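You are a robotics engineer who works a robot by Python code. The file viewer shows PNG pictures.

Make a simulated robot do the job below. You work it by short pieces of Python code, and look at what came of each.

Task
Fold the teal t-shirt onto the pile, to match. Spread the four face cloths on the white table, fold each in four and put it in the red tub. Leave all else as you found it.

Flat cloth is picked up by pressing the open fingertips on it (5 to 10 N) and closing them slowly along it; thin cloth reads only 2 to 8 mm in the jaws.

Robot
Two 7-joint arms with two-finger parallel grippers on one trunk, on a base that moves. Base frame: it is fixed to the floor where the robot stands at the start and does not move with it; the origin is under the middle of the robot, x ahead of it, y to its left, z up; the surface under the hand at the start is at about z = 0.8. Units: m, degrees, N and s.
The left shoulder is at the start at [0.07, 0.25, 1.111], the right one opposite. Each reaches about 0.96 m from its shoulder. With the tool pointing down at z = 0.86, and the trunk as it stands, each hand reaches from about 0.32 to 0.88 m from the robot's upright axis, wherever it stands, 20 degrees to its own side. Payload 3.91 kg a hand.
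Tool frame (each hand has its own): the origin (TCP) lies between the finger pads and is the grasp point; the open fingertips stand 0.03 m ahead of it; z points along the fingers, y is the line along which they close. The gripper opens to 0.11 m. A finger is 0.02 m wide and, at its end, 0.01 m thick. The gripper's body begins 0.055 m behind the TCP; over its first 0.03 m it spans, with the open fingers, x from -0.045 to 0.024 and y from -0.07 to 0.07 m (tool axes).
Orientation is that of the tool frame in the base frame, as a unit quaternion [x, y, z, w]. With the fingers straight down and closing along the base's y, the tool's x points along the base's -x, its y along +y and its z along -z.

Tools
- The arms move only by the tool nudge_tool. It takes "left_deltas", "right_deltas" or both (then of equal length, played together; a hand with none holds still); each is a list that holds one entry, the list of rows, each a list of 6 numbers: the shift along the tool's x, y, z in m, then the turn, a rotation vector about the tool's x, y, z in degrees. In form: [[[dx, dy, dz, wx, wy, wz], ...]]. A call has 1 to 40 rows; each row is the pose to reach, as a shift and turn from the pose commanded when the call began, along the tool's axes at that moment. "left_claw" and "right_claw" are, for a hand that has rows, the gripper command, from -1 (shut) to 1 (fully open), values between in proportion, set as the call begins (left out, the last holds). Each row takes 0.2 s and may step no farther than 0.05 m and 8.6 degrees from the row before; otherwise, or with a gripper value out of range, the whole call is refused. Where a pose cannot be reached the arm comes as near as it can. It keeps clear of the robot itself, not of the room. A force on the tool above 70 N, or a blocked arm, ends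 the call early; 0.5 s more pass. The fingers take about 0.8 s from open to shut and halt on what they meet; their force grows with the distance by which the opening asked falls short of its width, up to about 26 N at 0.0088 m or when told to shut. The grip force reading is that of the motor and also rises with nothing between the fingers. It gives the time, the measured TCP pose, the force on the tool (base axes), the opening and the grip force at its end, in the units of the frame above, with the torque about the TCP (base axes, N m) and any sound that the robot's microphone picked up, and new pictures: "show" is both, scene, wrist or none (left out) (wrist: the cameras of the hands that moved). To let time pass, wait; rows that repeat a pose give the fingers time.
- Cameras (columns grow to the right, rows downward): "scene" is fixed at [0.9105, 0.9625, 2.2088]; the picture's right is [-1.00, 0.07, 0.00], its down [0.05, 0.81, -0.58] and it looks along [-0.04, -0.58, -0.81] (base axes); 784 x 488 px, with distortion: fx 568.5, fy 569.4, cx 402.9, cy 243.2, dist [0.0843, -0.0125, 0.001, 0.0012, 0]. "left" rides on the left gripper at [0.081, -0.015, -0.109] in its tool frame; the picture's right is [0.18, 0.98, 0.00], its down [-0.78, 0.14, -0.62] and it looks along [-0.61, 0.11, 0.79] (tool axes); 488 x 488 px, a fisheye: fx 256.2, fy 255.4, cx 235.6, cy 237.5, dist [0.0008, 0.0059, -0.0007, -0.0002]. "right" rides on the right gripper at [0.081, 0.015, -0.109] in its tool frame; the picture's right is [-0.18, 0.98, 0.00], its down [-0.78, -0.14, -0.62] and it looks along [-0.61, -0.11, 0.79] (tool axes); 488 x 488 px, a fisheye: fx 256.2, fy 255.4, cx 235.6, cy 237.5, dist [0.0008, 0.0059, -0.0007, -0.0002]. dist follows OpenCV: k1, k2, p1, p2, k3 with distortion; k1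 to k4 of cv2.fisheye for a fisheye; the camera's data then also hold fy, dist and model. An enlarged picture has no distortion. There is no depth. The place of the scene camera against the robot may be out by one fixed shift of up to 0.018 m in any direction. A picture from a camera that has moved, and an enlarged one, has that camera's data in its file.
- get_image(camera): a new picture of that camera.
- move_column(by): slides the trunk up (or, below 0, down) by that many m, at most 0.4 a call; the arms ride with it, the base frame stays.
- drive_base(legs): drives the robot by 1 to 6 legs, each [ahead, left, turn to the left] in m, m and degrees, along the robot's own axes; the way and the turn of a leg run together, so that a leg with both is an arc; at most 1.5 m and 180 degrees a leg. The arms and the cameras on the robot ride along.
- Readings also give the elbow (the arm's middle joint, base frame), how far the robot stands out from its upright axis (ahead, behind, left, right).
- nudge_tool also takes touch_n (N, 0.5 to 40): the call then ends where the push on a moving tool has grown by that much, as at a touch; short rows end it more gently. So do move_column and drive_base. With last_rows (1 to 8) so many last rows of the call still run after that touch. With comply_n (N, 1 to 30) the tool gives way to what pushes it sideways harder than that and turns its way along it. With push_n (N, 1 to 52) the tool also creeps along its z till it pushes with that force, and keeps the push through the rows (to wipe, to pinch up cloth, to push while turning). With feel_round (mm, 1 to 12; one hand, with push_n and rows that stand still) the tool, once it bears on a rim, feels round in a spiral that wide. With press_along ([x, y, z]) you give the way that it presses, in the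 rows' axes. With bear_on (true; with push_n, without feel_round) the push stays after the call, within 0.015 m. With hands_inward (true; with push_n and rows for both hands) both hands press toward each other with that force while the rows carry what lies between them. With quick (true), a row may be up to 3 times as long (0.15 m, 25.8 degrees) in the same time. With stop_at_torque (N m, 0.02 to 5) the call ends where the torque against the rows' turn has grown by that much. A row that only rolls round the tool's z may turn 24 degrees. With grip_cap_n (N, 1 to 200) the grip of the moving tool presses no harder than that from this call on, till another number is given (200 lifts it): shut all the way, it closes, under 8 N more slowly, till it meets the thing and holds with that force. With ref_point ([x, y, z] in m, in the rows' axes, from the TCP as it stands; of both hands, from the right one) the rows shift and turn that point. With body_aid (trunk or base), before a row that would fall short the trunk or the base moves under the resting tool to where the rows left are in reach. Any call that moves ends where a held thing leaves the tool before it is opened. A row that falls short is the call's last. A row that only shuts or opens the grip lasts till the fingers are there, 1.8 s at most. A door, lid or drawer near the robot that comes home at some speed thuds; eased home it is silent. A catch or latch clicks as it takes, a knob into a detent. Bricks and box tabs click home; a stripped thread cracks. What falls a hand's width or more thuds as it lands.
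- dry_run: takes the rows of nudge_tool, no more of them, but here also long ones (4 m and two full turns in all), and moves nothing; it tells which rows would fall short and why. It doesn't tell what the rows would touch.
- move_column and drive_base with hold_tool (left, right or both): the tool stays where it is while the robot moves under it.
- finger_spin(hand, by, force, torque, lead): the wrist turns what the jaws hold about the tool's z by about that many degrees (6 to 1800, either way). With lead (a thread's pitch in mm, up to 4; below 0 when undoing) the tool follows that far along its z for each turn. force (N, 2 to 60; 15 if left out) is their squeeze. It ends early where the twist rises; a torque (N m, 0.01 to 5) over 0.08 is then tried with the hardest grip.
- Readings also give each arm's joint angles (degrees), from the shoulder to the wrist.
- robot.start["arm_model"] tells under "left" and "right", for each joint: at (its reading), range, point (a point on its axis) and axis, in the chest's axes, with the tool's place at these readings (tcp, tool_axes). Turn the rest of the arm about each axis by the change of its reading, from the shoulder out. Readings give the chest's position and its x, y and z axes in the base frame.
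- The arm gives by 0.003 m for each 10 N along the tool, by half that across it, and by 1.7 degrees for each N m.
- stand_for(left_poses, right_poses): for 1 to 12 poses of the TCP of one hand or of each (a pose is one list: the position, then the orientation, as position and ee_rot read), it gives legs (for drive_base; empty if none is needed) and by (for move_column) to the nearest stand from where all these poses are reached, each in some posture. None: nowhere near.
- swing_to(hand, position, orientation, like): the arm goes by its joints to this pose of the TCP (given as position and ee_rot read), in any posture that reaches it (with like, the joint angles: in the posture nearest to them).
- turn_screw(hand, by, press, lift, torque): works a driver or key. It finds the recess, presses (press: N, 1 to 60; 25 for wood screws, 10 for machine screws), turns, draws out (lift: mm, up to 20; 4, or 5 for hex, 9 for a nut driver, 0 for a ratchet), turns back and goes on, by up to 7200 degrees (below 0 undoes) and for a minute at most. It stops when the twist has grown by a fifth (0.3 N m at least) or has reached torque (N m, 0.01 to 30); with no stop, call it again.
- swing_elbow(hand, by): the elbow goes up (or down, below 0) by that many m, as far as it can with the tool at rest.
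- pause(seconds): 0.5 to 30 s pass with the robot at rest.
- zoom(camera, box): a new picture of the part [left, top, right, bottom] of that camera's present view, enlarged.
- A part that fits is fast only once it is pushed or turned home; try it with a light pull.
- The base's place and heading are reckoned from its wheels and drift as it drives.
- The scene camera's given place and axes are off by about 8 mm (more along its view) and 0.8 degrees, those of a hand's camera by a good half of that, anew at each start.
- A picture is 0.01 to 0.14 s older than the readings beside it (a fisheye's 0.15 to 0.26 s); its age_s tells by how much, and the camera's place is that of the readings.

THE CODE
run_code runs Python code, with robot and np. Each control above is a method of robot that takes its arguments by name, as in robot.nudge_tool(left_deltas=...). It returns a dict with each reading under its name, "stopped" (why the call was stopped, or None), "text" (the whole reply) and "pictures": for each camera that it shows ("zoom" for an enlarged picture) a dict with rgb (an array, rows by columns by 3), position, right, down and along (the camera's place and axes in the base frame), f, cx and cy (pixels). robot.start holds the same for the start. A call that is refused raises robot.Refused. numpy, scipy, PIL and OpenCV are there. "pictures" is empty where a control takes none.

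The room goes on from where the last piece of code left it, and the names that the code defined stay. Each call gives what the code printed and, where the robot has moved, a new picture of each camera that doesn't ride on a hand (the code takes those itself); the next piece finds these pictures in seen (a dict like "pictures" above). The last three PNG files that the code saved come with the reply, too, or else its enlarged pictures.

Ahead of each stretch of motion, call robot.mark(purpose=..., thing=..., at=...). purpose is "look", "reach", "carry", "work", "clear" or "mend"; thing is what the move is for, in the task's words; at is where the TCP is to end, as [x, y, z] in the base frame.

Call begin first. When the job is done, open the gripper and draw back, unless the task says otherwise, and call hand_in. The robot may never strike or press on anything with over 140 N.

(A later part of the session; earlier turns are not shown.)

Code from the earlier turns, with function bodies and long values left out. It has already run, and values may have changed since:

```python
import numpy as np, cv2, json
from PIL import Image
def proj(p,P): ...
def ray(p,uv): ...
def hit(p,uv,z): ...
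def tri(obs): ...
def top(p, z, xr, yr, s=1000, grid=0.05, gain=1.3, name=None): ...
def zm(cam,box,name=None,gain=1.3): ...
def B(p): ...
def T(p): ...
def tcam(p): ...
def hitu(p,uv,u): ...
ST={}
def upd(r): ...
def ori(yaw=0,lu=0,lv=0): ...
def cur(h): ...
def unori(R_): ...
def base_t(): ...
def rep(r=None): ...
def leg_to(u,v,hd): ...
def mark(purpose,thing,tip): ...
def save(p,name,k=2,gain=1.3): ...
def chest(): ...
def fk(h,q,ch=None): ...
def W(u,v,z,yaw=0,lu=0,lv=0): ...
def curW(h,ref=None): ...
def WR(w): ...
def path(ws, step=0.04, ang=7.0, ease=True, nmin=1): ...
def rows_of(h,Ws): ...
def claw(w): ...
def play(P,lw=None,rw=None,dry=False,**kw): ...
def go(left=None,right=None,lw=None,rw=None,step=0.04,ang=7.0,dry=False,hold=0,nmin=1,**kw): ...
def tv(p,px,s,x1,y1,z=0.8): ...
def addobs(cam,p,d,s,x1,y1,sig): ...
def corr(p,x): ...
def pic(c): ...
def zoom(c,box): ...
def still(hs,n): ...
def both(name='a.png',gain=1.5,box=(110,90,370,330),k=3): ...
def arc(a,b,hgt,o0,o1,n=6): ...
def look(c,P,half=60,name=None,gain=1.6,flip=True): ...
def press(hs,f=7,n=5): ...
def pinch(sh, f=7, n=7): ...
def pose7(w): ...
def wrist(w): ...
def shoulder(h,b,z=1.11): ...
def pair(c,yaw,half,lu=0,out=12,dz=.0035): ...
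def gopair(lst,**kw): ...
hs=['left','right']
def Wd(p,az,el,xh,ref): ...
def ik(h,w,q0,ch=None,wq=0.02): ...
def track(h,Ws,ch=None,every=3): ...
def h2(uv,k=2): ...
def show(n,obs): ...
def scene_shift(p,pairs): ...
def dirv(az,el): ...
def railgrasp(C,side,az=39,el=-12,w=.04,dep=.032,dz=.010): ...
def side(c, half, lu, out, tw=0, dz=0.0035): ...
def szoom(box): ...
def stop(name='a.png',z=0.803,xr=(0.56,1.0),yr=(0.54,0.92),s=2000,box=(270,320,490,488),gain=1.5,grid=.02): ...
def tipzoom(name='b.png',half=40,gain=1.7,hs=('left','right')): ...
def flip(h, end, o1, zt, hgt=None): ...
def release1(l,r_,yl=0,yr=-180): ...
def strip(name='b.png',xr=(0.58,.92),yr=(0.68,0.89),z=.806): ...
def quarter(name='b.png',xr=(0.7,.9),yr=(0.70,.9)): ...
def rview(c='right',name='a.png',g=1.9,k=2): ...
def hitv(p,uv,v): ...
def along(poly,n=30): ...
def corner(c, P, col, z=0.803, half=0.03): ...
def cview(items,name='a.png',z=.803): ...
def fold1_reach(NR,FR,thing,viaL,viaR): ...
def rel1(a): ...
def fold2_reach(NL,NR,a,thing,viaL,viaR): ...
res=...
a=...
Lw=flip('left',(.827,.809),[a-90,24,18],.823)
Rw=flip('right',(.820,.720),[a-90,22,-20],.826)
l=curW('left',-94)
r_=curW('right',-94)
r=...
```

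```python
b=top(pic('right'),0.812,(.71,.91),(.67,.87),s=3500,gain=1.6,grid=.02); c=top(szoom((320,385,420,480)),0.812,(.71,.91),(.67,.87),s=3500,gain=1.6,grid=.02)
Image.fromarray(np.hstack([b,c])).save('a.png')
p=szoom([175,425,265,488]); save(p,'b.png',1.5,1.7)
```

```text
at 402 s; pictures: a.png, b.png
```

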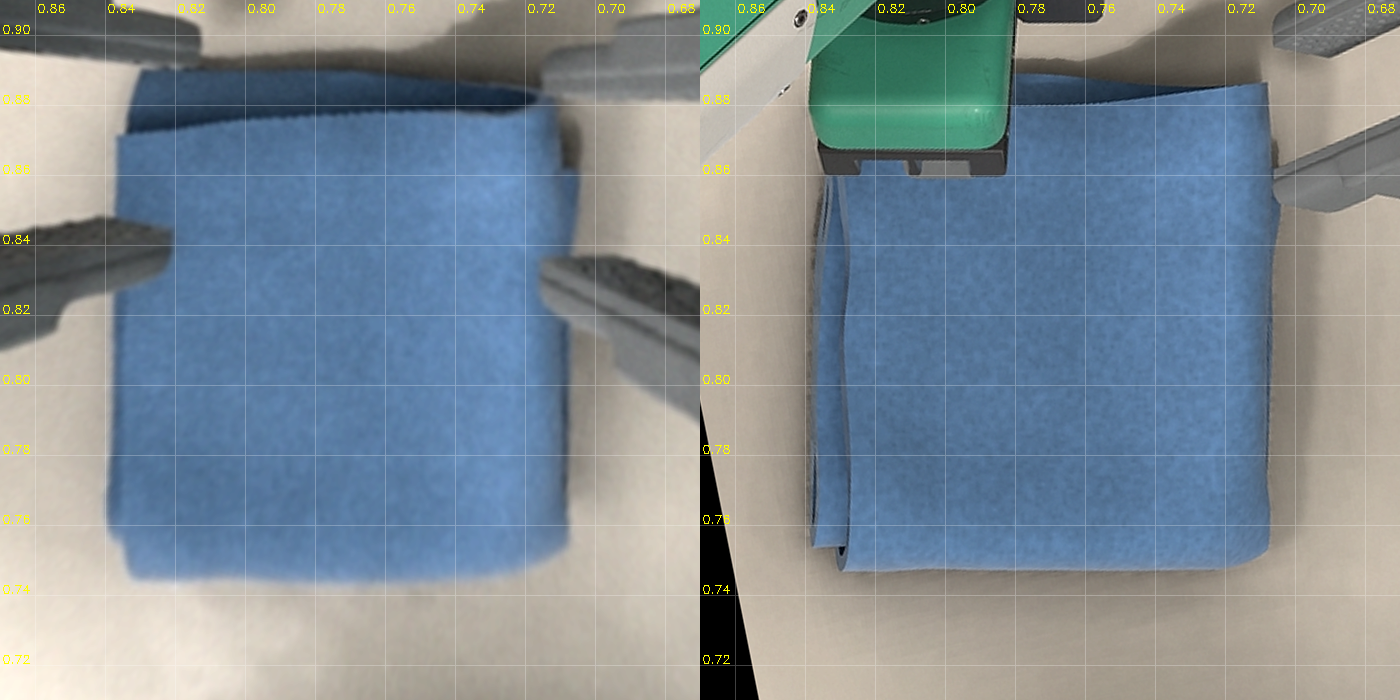

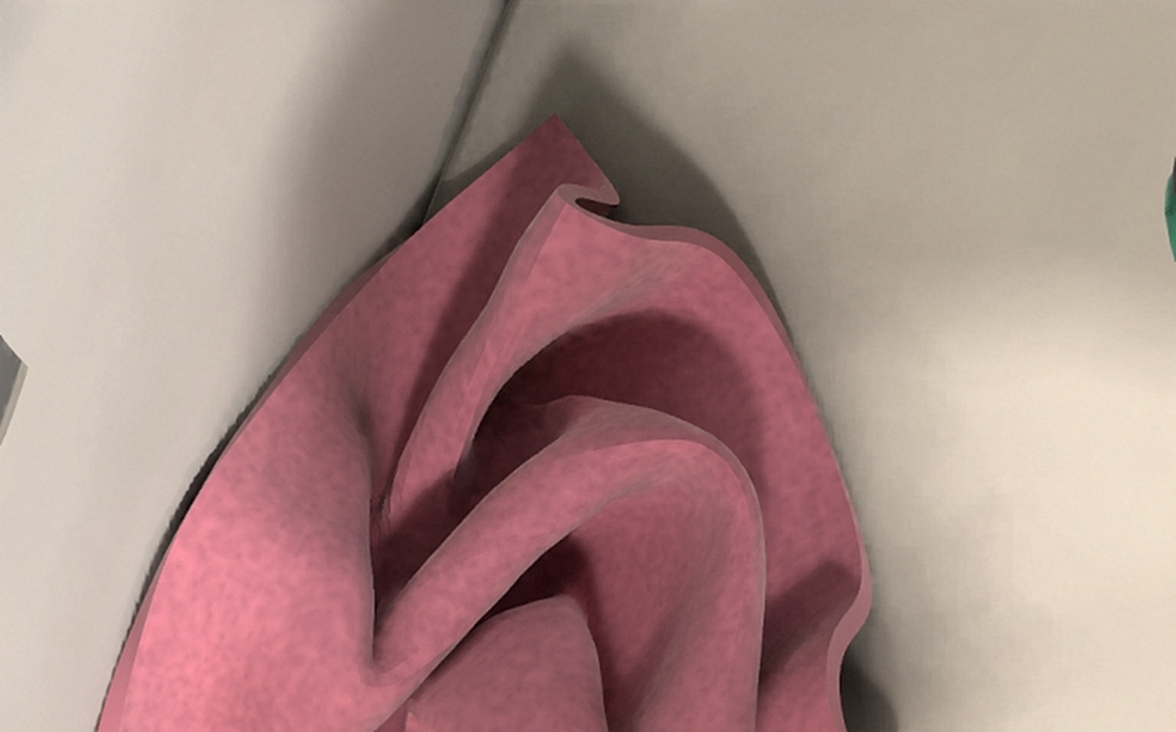

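```python
Lw=[W(.89,.86,.89,-75,0,15),W(.94,.95,.925,-35,-14,8),W(.965,.985,.925,-10,-20,4)]
Rw=[W(.84,.722,.875,-72,6,-14),W(.775,.76,.87,-20,8,-4),W(.758,.773,.835,0,10,0)]
r=go(left=Lw,right=Rw,dry=True)
if 'short' not in r['text']:
    mark('reach','blue face cloth',[.758,.773,.818]); r=go(left=Lw,right=Rw,lw=.03,rw=.046,ang=8); rep()
    top(pic('right'),.815,(.70,.86),(.68,.87),s=4000,grid=.02,gain=1.7,name='a.png')
    zl=look('left',np.array([1.09,.96,.82]),100,'b.png',1.6); rview('left','c.png',1.5)
```

```text
16 rows: every row is in reach
left tip [0.9661 0.9849 0.9259] ori [-10.1 -20.2   4.2] F [-1.   0.5  1.2] w 0.0302 gf 0.0 q [111.3, 41.7, -120.5, 85.1, 96.9, -57.6, 31.5] elb [0.59 1.2  1.22]
right tip [0.7583 0.774  0.8344] ori [-0.2  9.7 -0.1] F [-0.3 -0.1 -0.6] w 0.0462 gf 0.0 q [84.2, 7.3, -91.6, 84.1, -86.3, 89.2, -103.6] elb [0.68 0.42 1.07]
base [ 0.224  0.702 -0.5  ] chest z 1.1152 t 406.2
at 406 s; pictures: scene, a.png, b.png, c.png
```

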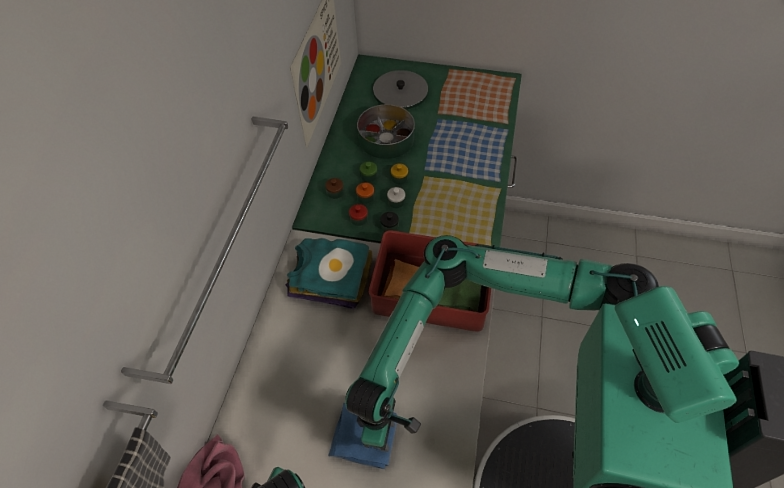

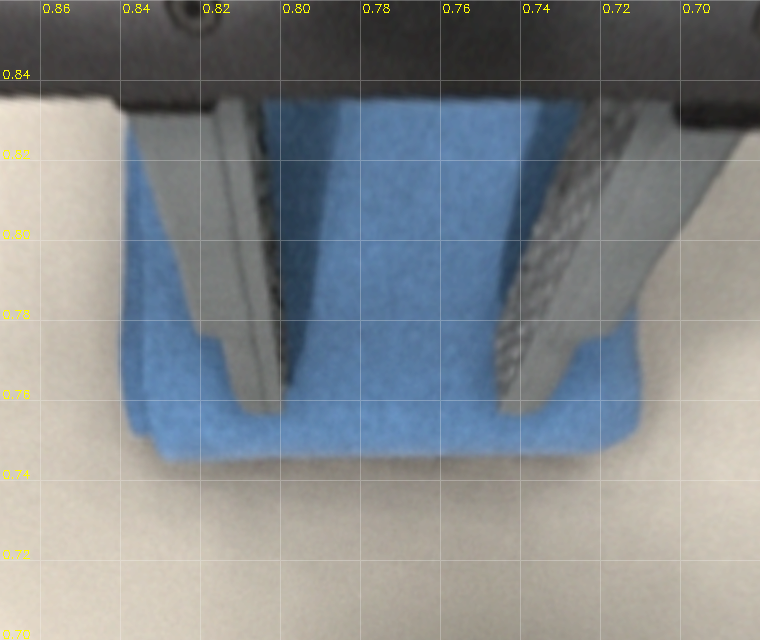

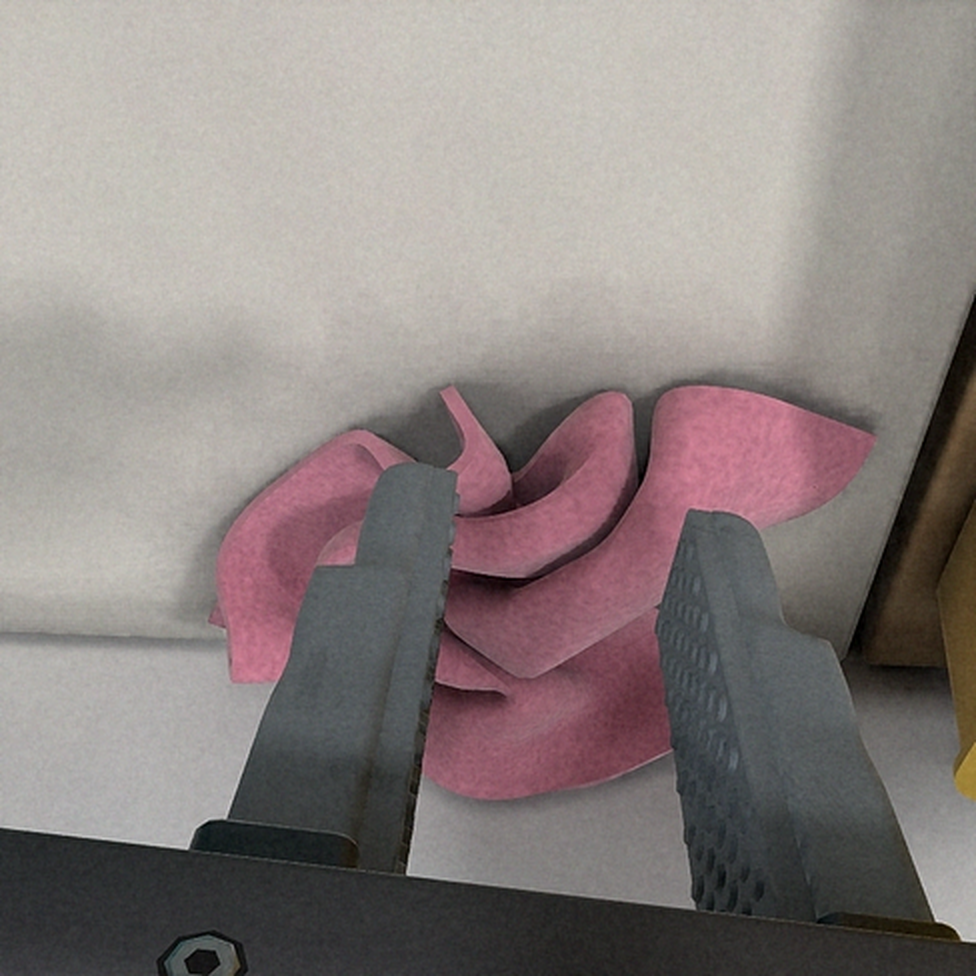

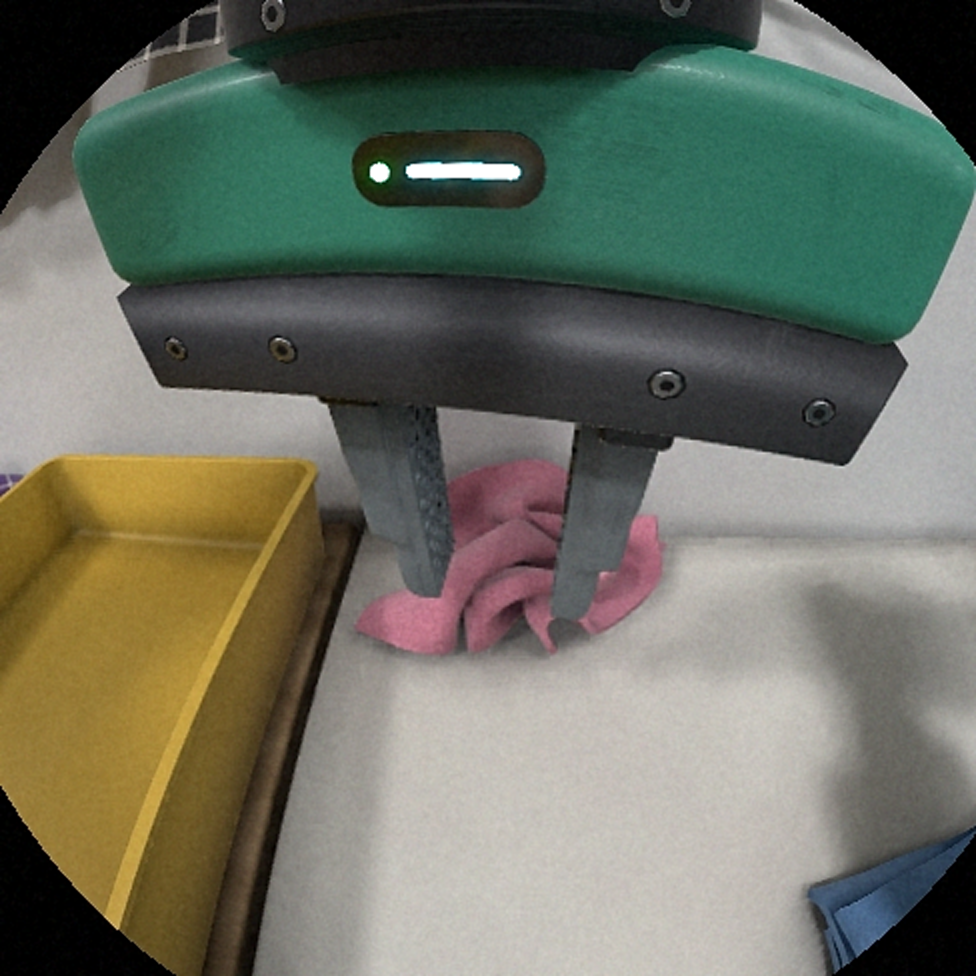

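```python
r=go(right=[W(.759,.773,.820,0,10)],step=.012)
r=press(['right'],f=6,n=4)
r=pinch({'right':[0,0]},f=7,n=7); rep()
rview(name='b.png',g=1.6)
if ST['right_grip_width']>.007:
    mark('carry','blue face cloth',[.738,.343,.84])
    r=go(right=[W(.765,.772,.86,0,10),W(.785,.75,.95,0,8),W(.79,.62,1.03,0,6)],step=.035); rep()
    p=szoom([310,270,450,410]); save(p,'a.png',1.5,1.7)
    rview(name='c.png',g=1.6)
```

```text
left tip [0.9658 0.9844 0.9259] ori [-10.2 -20.2   4.2] F [-1.   0.4  1.2] w 0.0302 gf 0.1 q [111.2, 41.7, -120.5, 85.0, 96.9, -57.6, 31.5] elb [0.59 1.2  1.22]
right tip [0.7578 0.7729 0.8138] ori [ 0.2 10.1  0. ] F [-1.   0.3  6.7] w 0.0087 gf 25.8 q [82.6, 7.1, -92.6, 83.2, -87.2, 88.1, -104.7] elb [0.68 0.42 1.06]
base [ 0.224  0.702 -0.5  ] chest z 1.1152 t 413.7
left tip [0.9662 0.9842 0.9252] ori [-10.2 -20.2   4.2] F [-1.   0.4  1. ] w 0.0302 gf 0.1 q [111.2, 41.7, -120.5, 85.0, 96.9, -57.5, 31.5] elb [0.59 1.2  1.22]
right tip [0.7884 0.6195 1.0278] ori [-0.1  5.8  0.1] F [-0.8  0.1 -0.9] w 0.0084 gf 25.6 q [101.2, 26.3, -85.4, 93.0, -74.2, 101.1, -111.6] elb [0.65 0.29 1.19]
base [ 0.224  0.702 -0.5  ] chest z 1.1157 t 416.1
at 417 s; pictures: scene, b.png, a.png, c.png
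```

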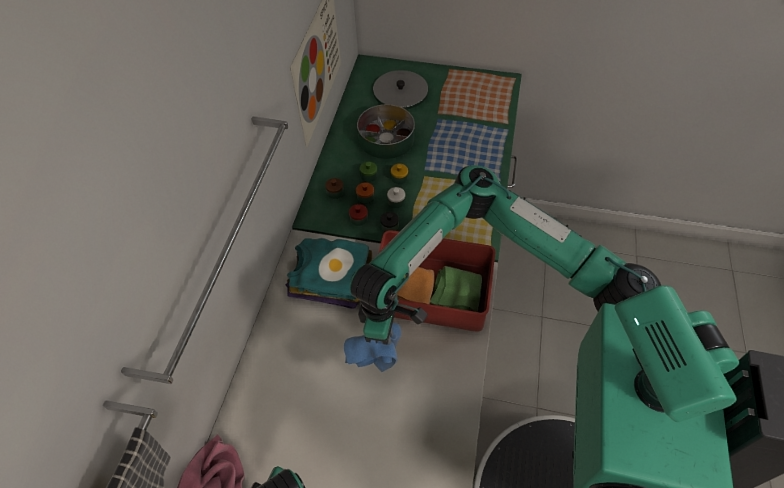

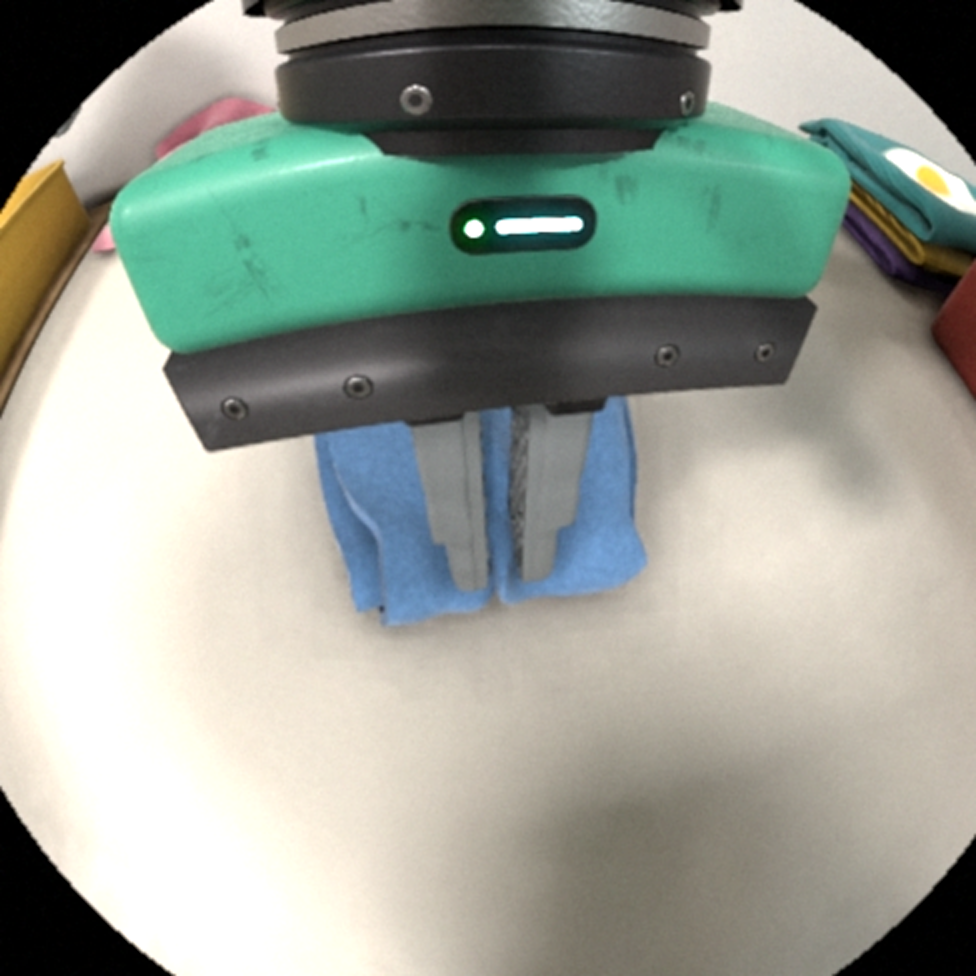

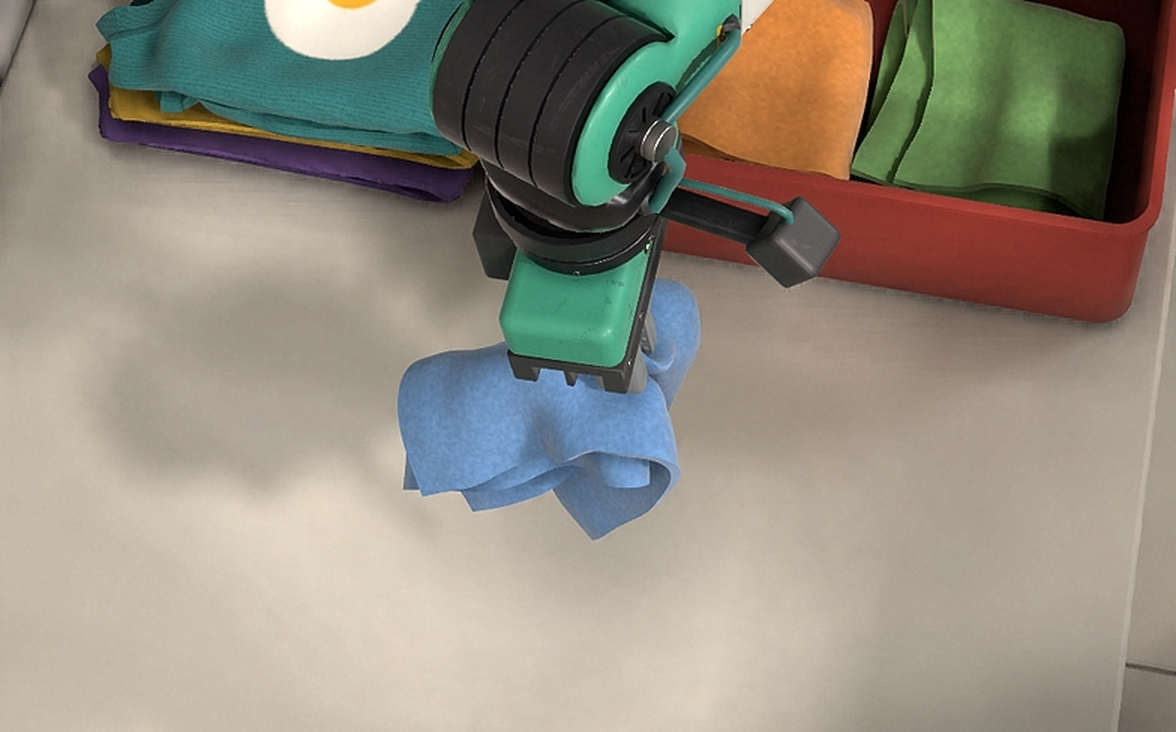

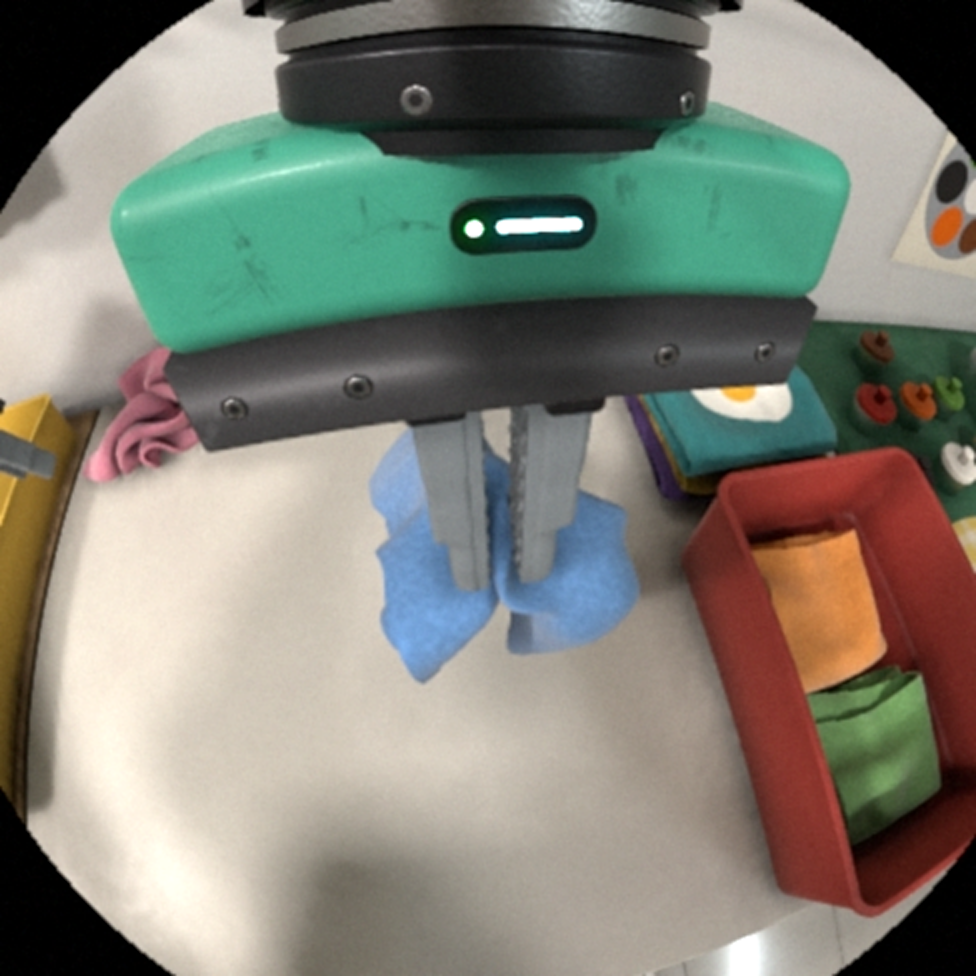

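```python
zs=szoom([335,312,410,380]); save(zs,'a.png',2,1.7)
zr=zoom('right',[160,130,320,290]); im=np.clip(zr['rgb']*1.6,0,255).astype(np.uint8)[::-1,::-1]; Image.fromarray(cv2.resize(im,None,fx=2,fy=2,interpolation=cv2.INTER_CUBIC)).save('b.png')
print(proj(pic('left'),np.array([.82,.62,.97])))
```

```text
[-10000.            151.15922258]
at 417 s; pictures: a.png, b.png
```

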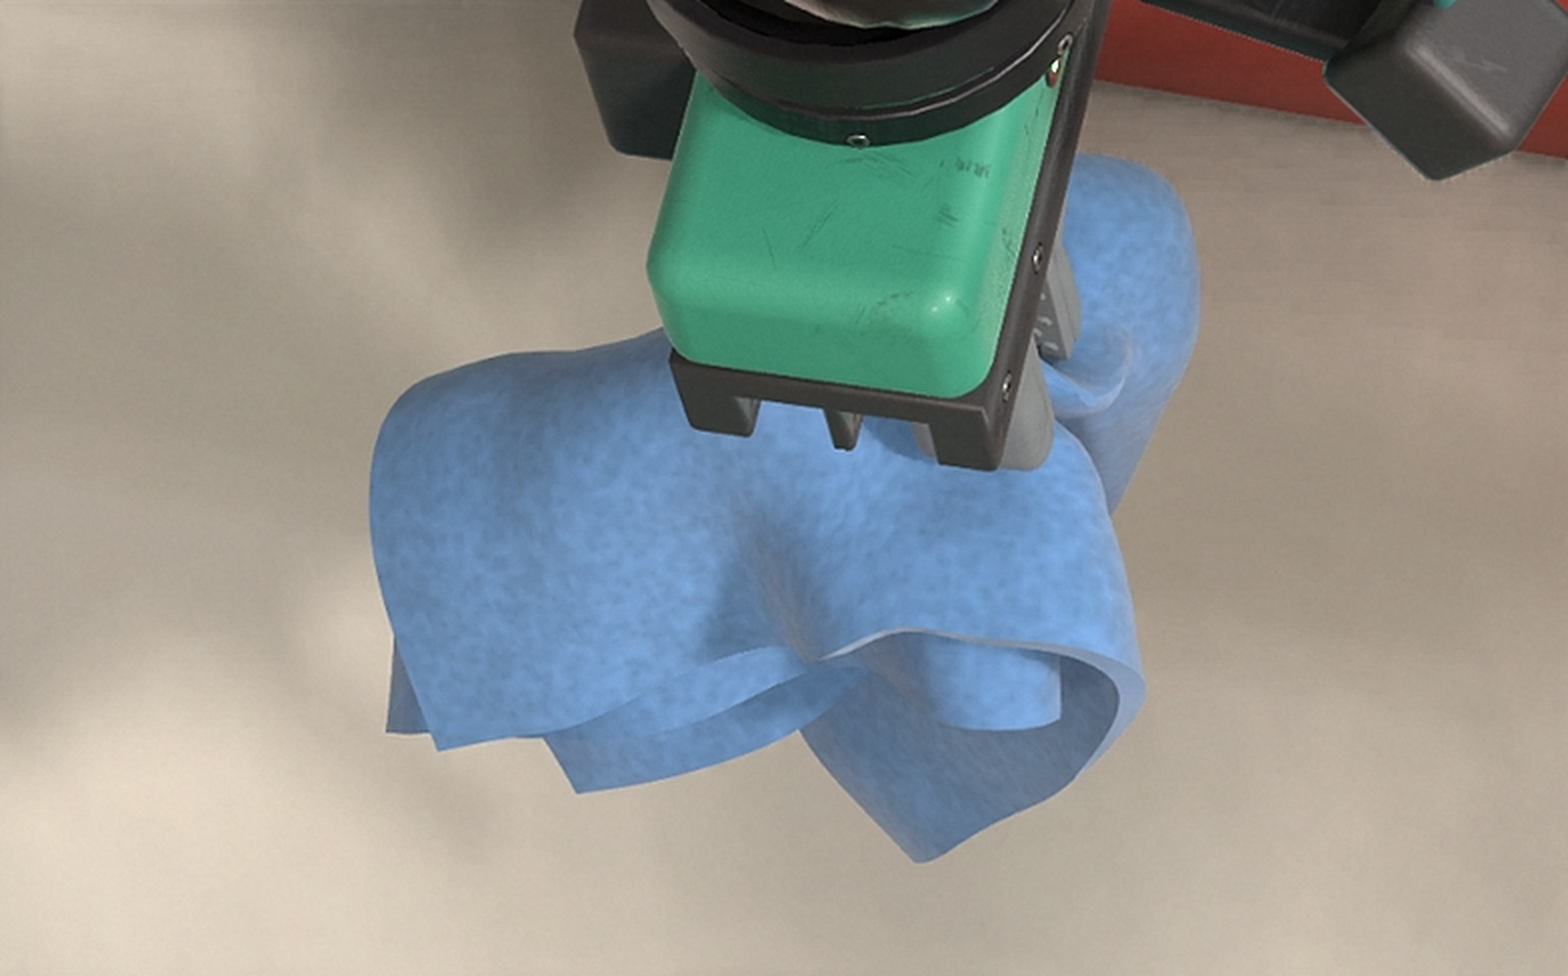

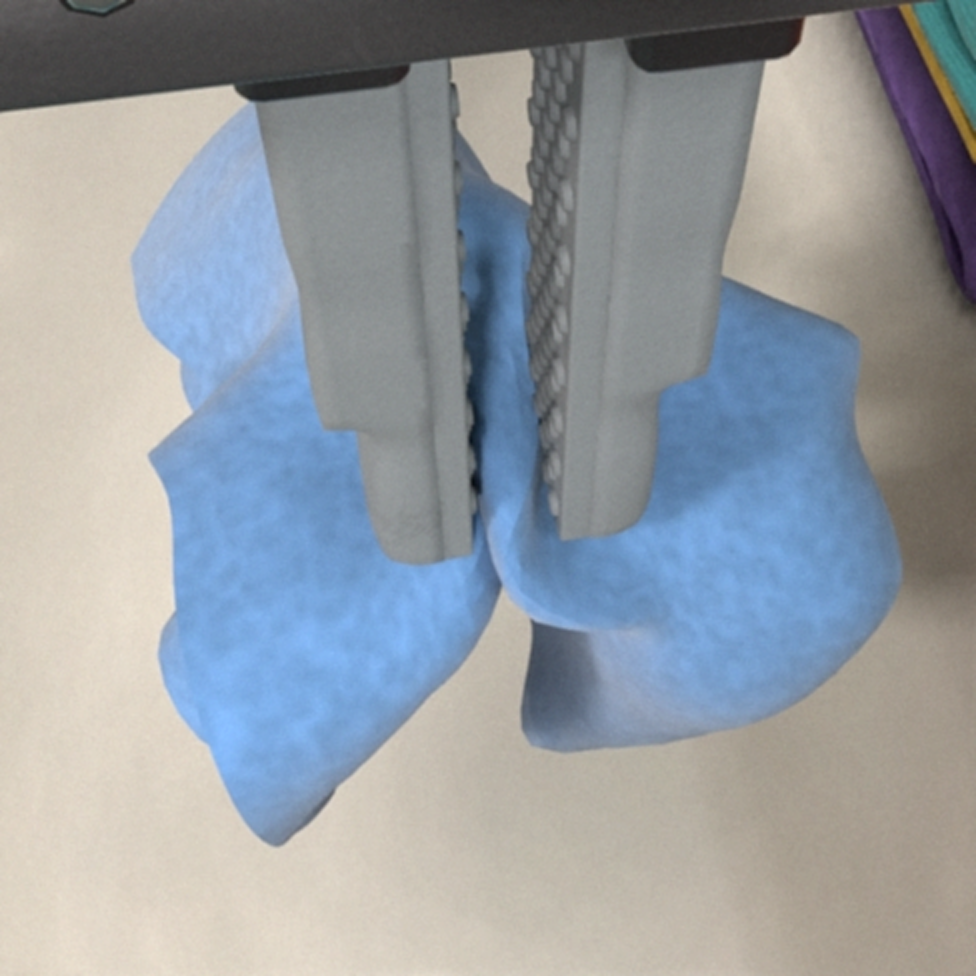

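```python
mark('carry','blue face cloth',[.611,.343,.84])
Rw=[W(.787,.47,1.045,0,4),W(.782,.36,1.02,0,3),W(.78,.343,.95,0,3),W(.745,.343,.917,0,3),W(.695,.343,.893,0,4)]
r=go(right=Rw[:3],step=.035)
p=szoom([375,235,475,325]); save(p,'b.png',1.5,1.8)
r=go(right=Rw[3:],step=.02); rep()
p=szoom([375,235,475,325]); save(p,'a.png',2,1.8)
```

```text
left tip [0.9659 0.9829 0.9258] ori [-10.2 -20.2   4.1] F [-1.   0.6  1.1] w 0.0302 gf 0.1 q [111.0, 41.6, -120.6, 84.9, 96.8, -57.4, 31.5] elb [0.59 1.2  1.22]
right tip [0.6952 0.344  0.8925] ori [ 0.   3.6 -0.2] F [-0.4 -0.  -0.8] w 0.0084 gf 26.1 q [88.9, 69.8, -89.3, 118.2, -87.9, 92.0, -132.1] elb [0.44 0.08 1.12]
base [ 0.224  0.702 -0.5  ] chest z 1.1174 t 422.4
at 422 s; pictures: scene, b.png, a.png
```

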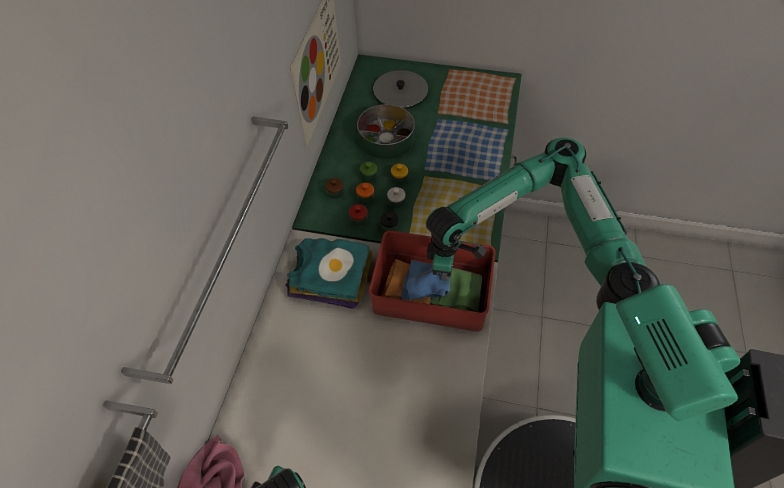

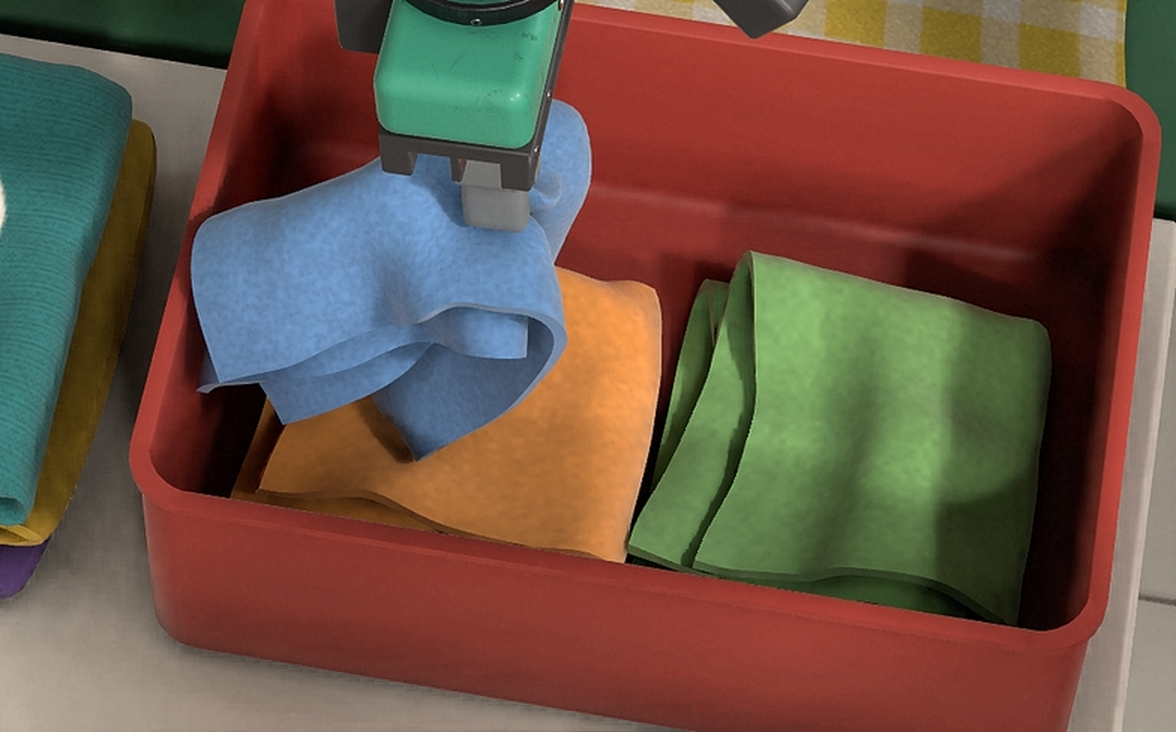

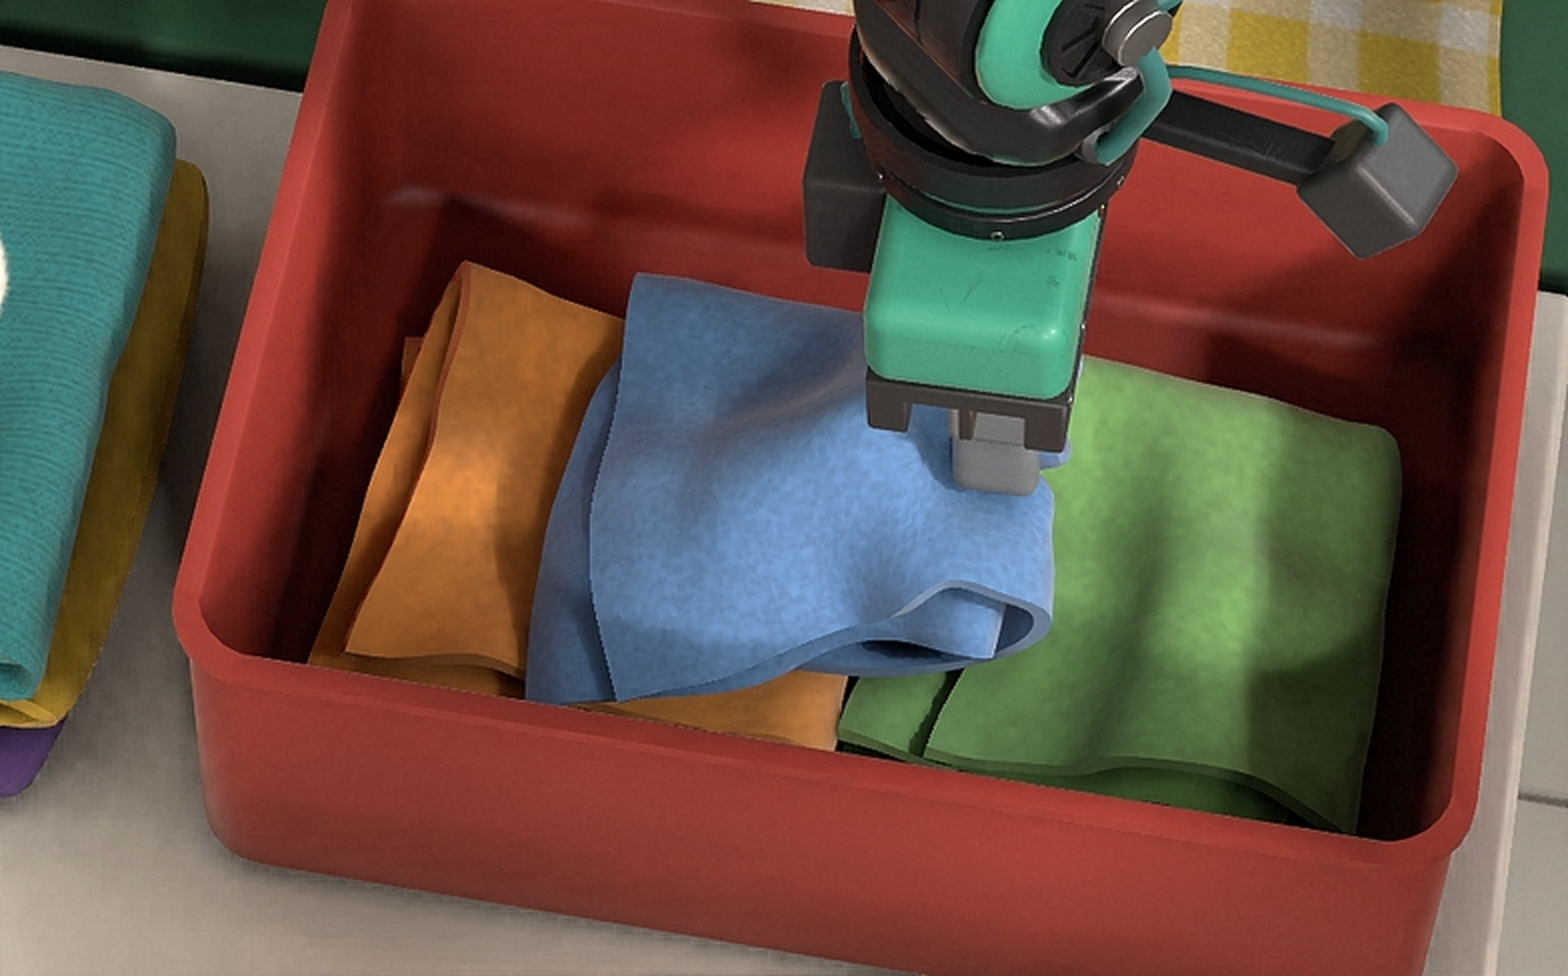

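```python
r=go(right=[W(.65,.341,.882,0,6),W(.62,.34,.864,0,9),W(.611,.34,.841,0,9)],step=.018); rep()
w=curW('right',0)
mark('clear','blue face cloth',[.66,.36,.96])
r=play({'right':[w+[0,0,-.0012*(i+1),0,0,0] for i in range(3)]},rw=.048); rep()
r=go(right=[W(.615,.341,.875,0,10),W(.66,.375,.965,-22,8)],step=.035)
p=rview(name='c.png')
p=szoom([375,235,495,335]); save(p,'a.png',2,1.8)
```

```text
left tip [0.9659 0.9829 0.9259] ori [-10.2 -20.2   4.1] F [-1.   0.6  1. ] w 0.0302 gf 0.0 q [111.0, 41.6, -120.6, 84.8, 96.8, -57.4, 31.4] elb [0.59 1.2  1.22]
right tip [0.6104 0.3394 0.8423] ori [-0.2  9.  -0.3] F [ 0.2 -0.1  2. ] w 0.0084 gf 25.8 q [82.4, 76.9, -91.5, 127.9, -89.9, 89.4, -129.3] elb [0.39 0.07 1.1 ]
base [ 0.224  0.702 -0.5  ] chest z 1.1175 t 424.1
left tip [0.9657 0.9832 0.926 ] ori [-10.2 -20.2   4.1] F [-1.   0.6  1. ] w 0.0302 gf 0.0 q [110.9, 41.6, -120.6, 84.8, 96.8, -57.3, 31.4] elb [0.59 1.2  1.22]
right tip [0.6099 0.3399 0.8397] ori [-0.1  9.2 -0.2] F [-1.1  0.6  3.5] w 0.0479 gf 0.0 q [82.0, 76.8, -91.7, 127.8, -90.2, 89.2, -129.3] elb [0.39 0.07 1.1 ]
base [ 0.224  0.702 -0.5  ] chest z 1.1175 t 425.1
at 427 s; pictures: scene, c.png, a.png
```

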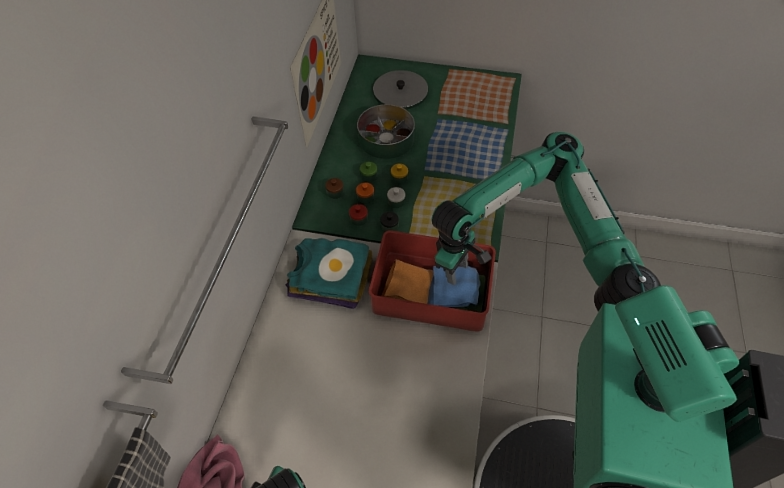

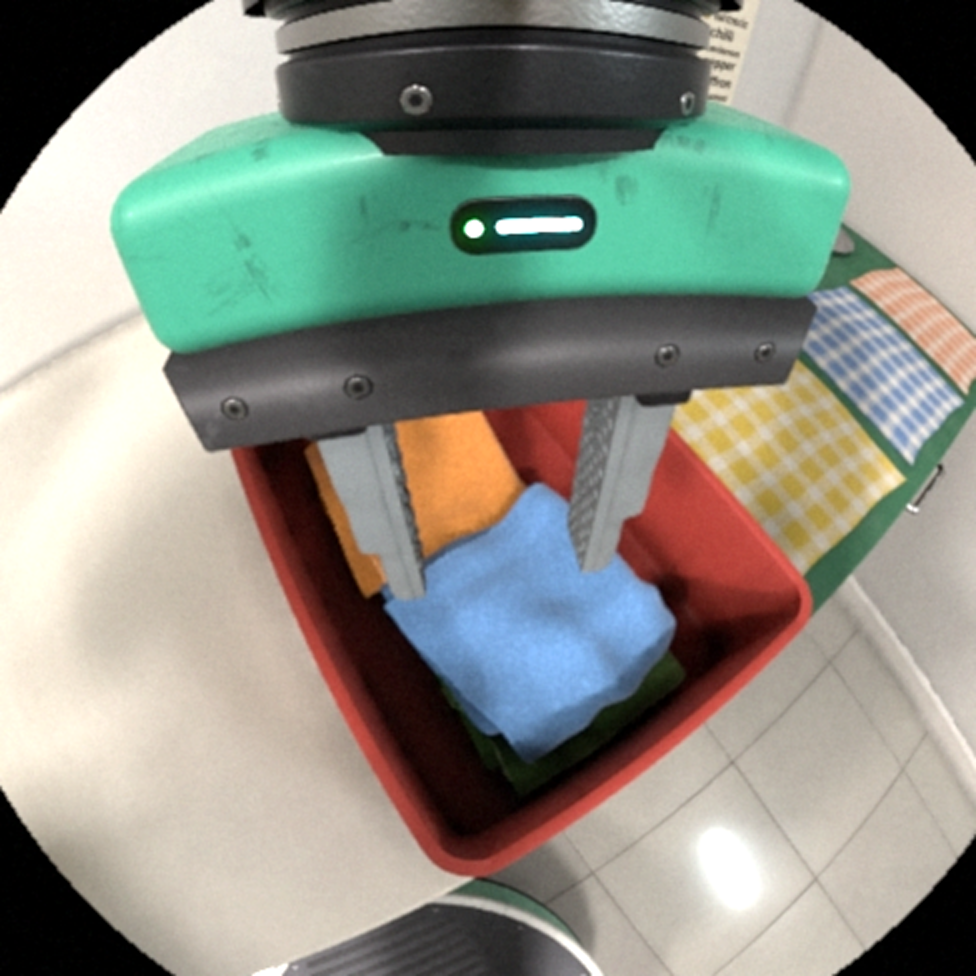

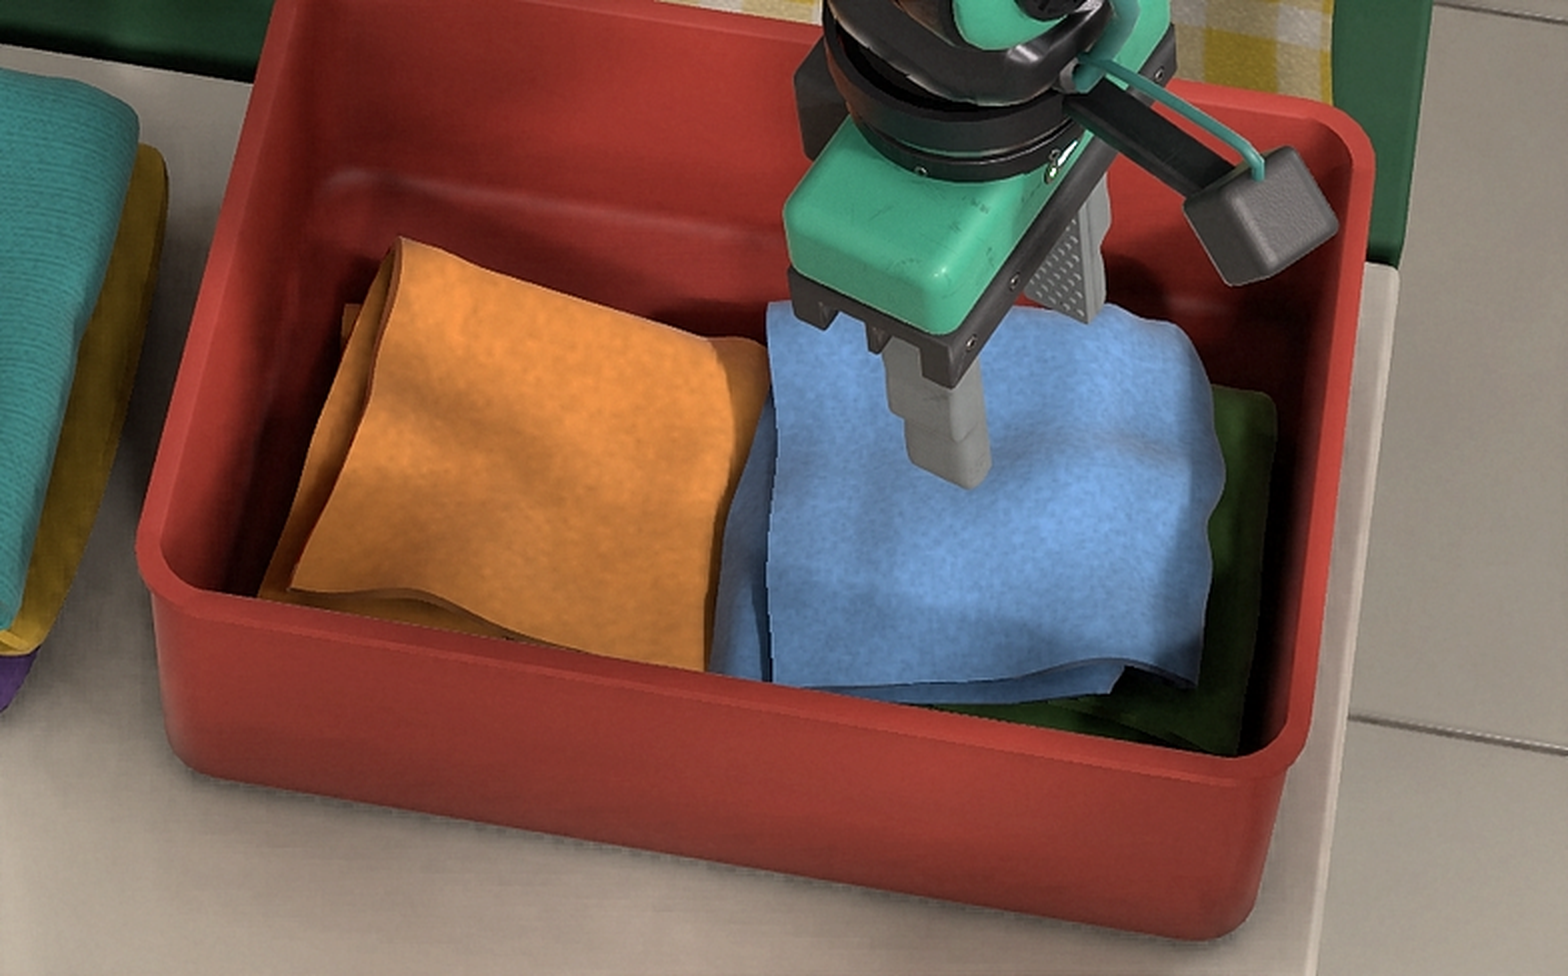

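```python
zr=zoom('right',[135,80,305,250]); im=np.clip(zr['rgb']*2.0,0,255).astype(np.uint8)[::-1,::-1]; Image.fromarray(cv2.resize(im,None,fx=2,fy=2,interpolation=cv2.INTER_CUBIC)).save('a.png')
p=szoom([425,262,490,315]); save(p,'b.png',2,2.2)
zl=look('left',np.array([1.09,.96,.82]),100)
top(zl,.805,(.98,1.2),(.82,1.1),s=3500,grid=.02,gain=1.6,name='c.png')
```

```text
at 427 s; pictures: a.png, b.png, c.png
```

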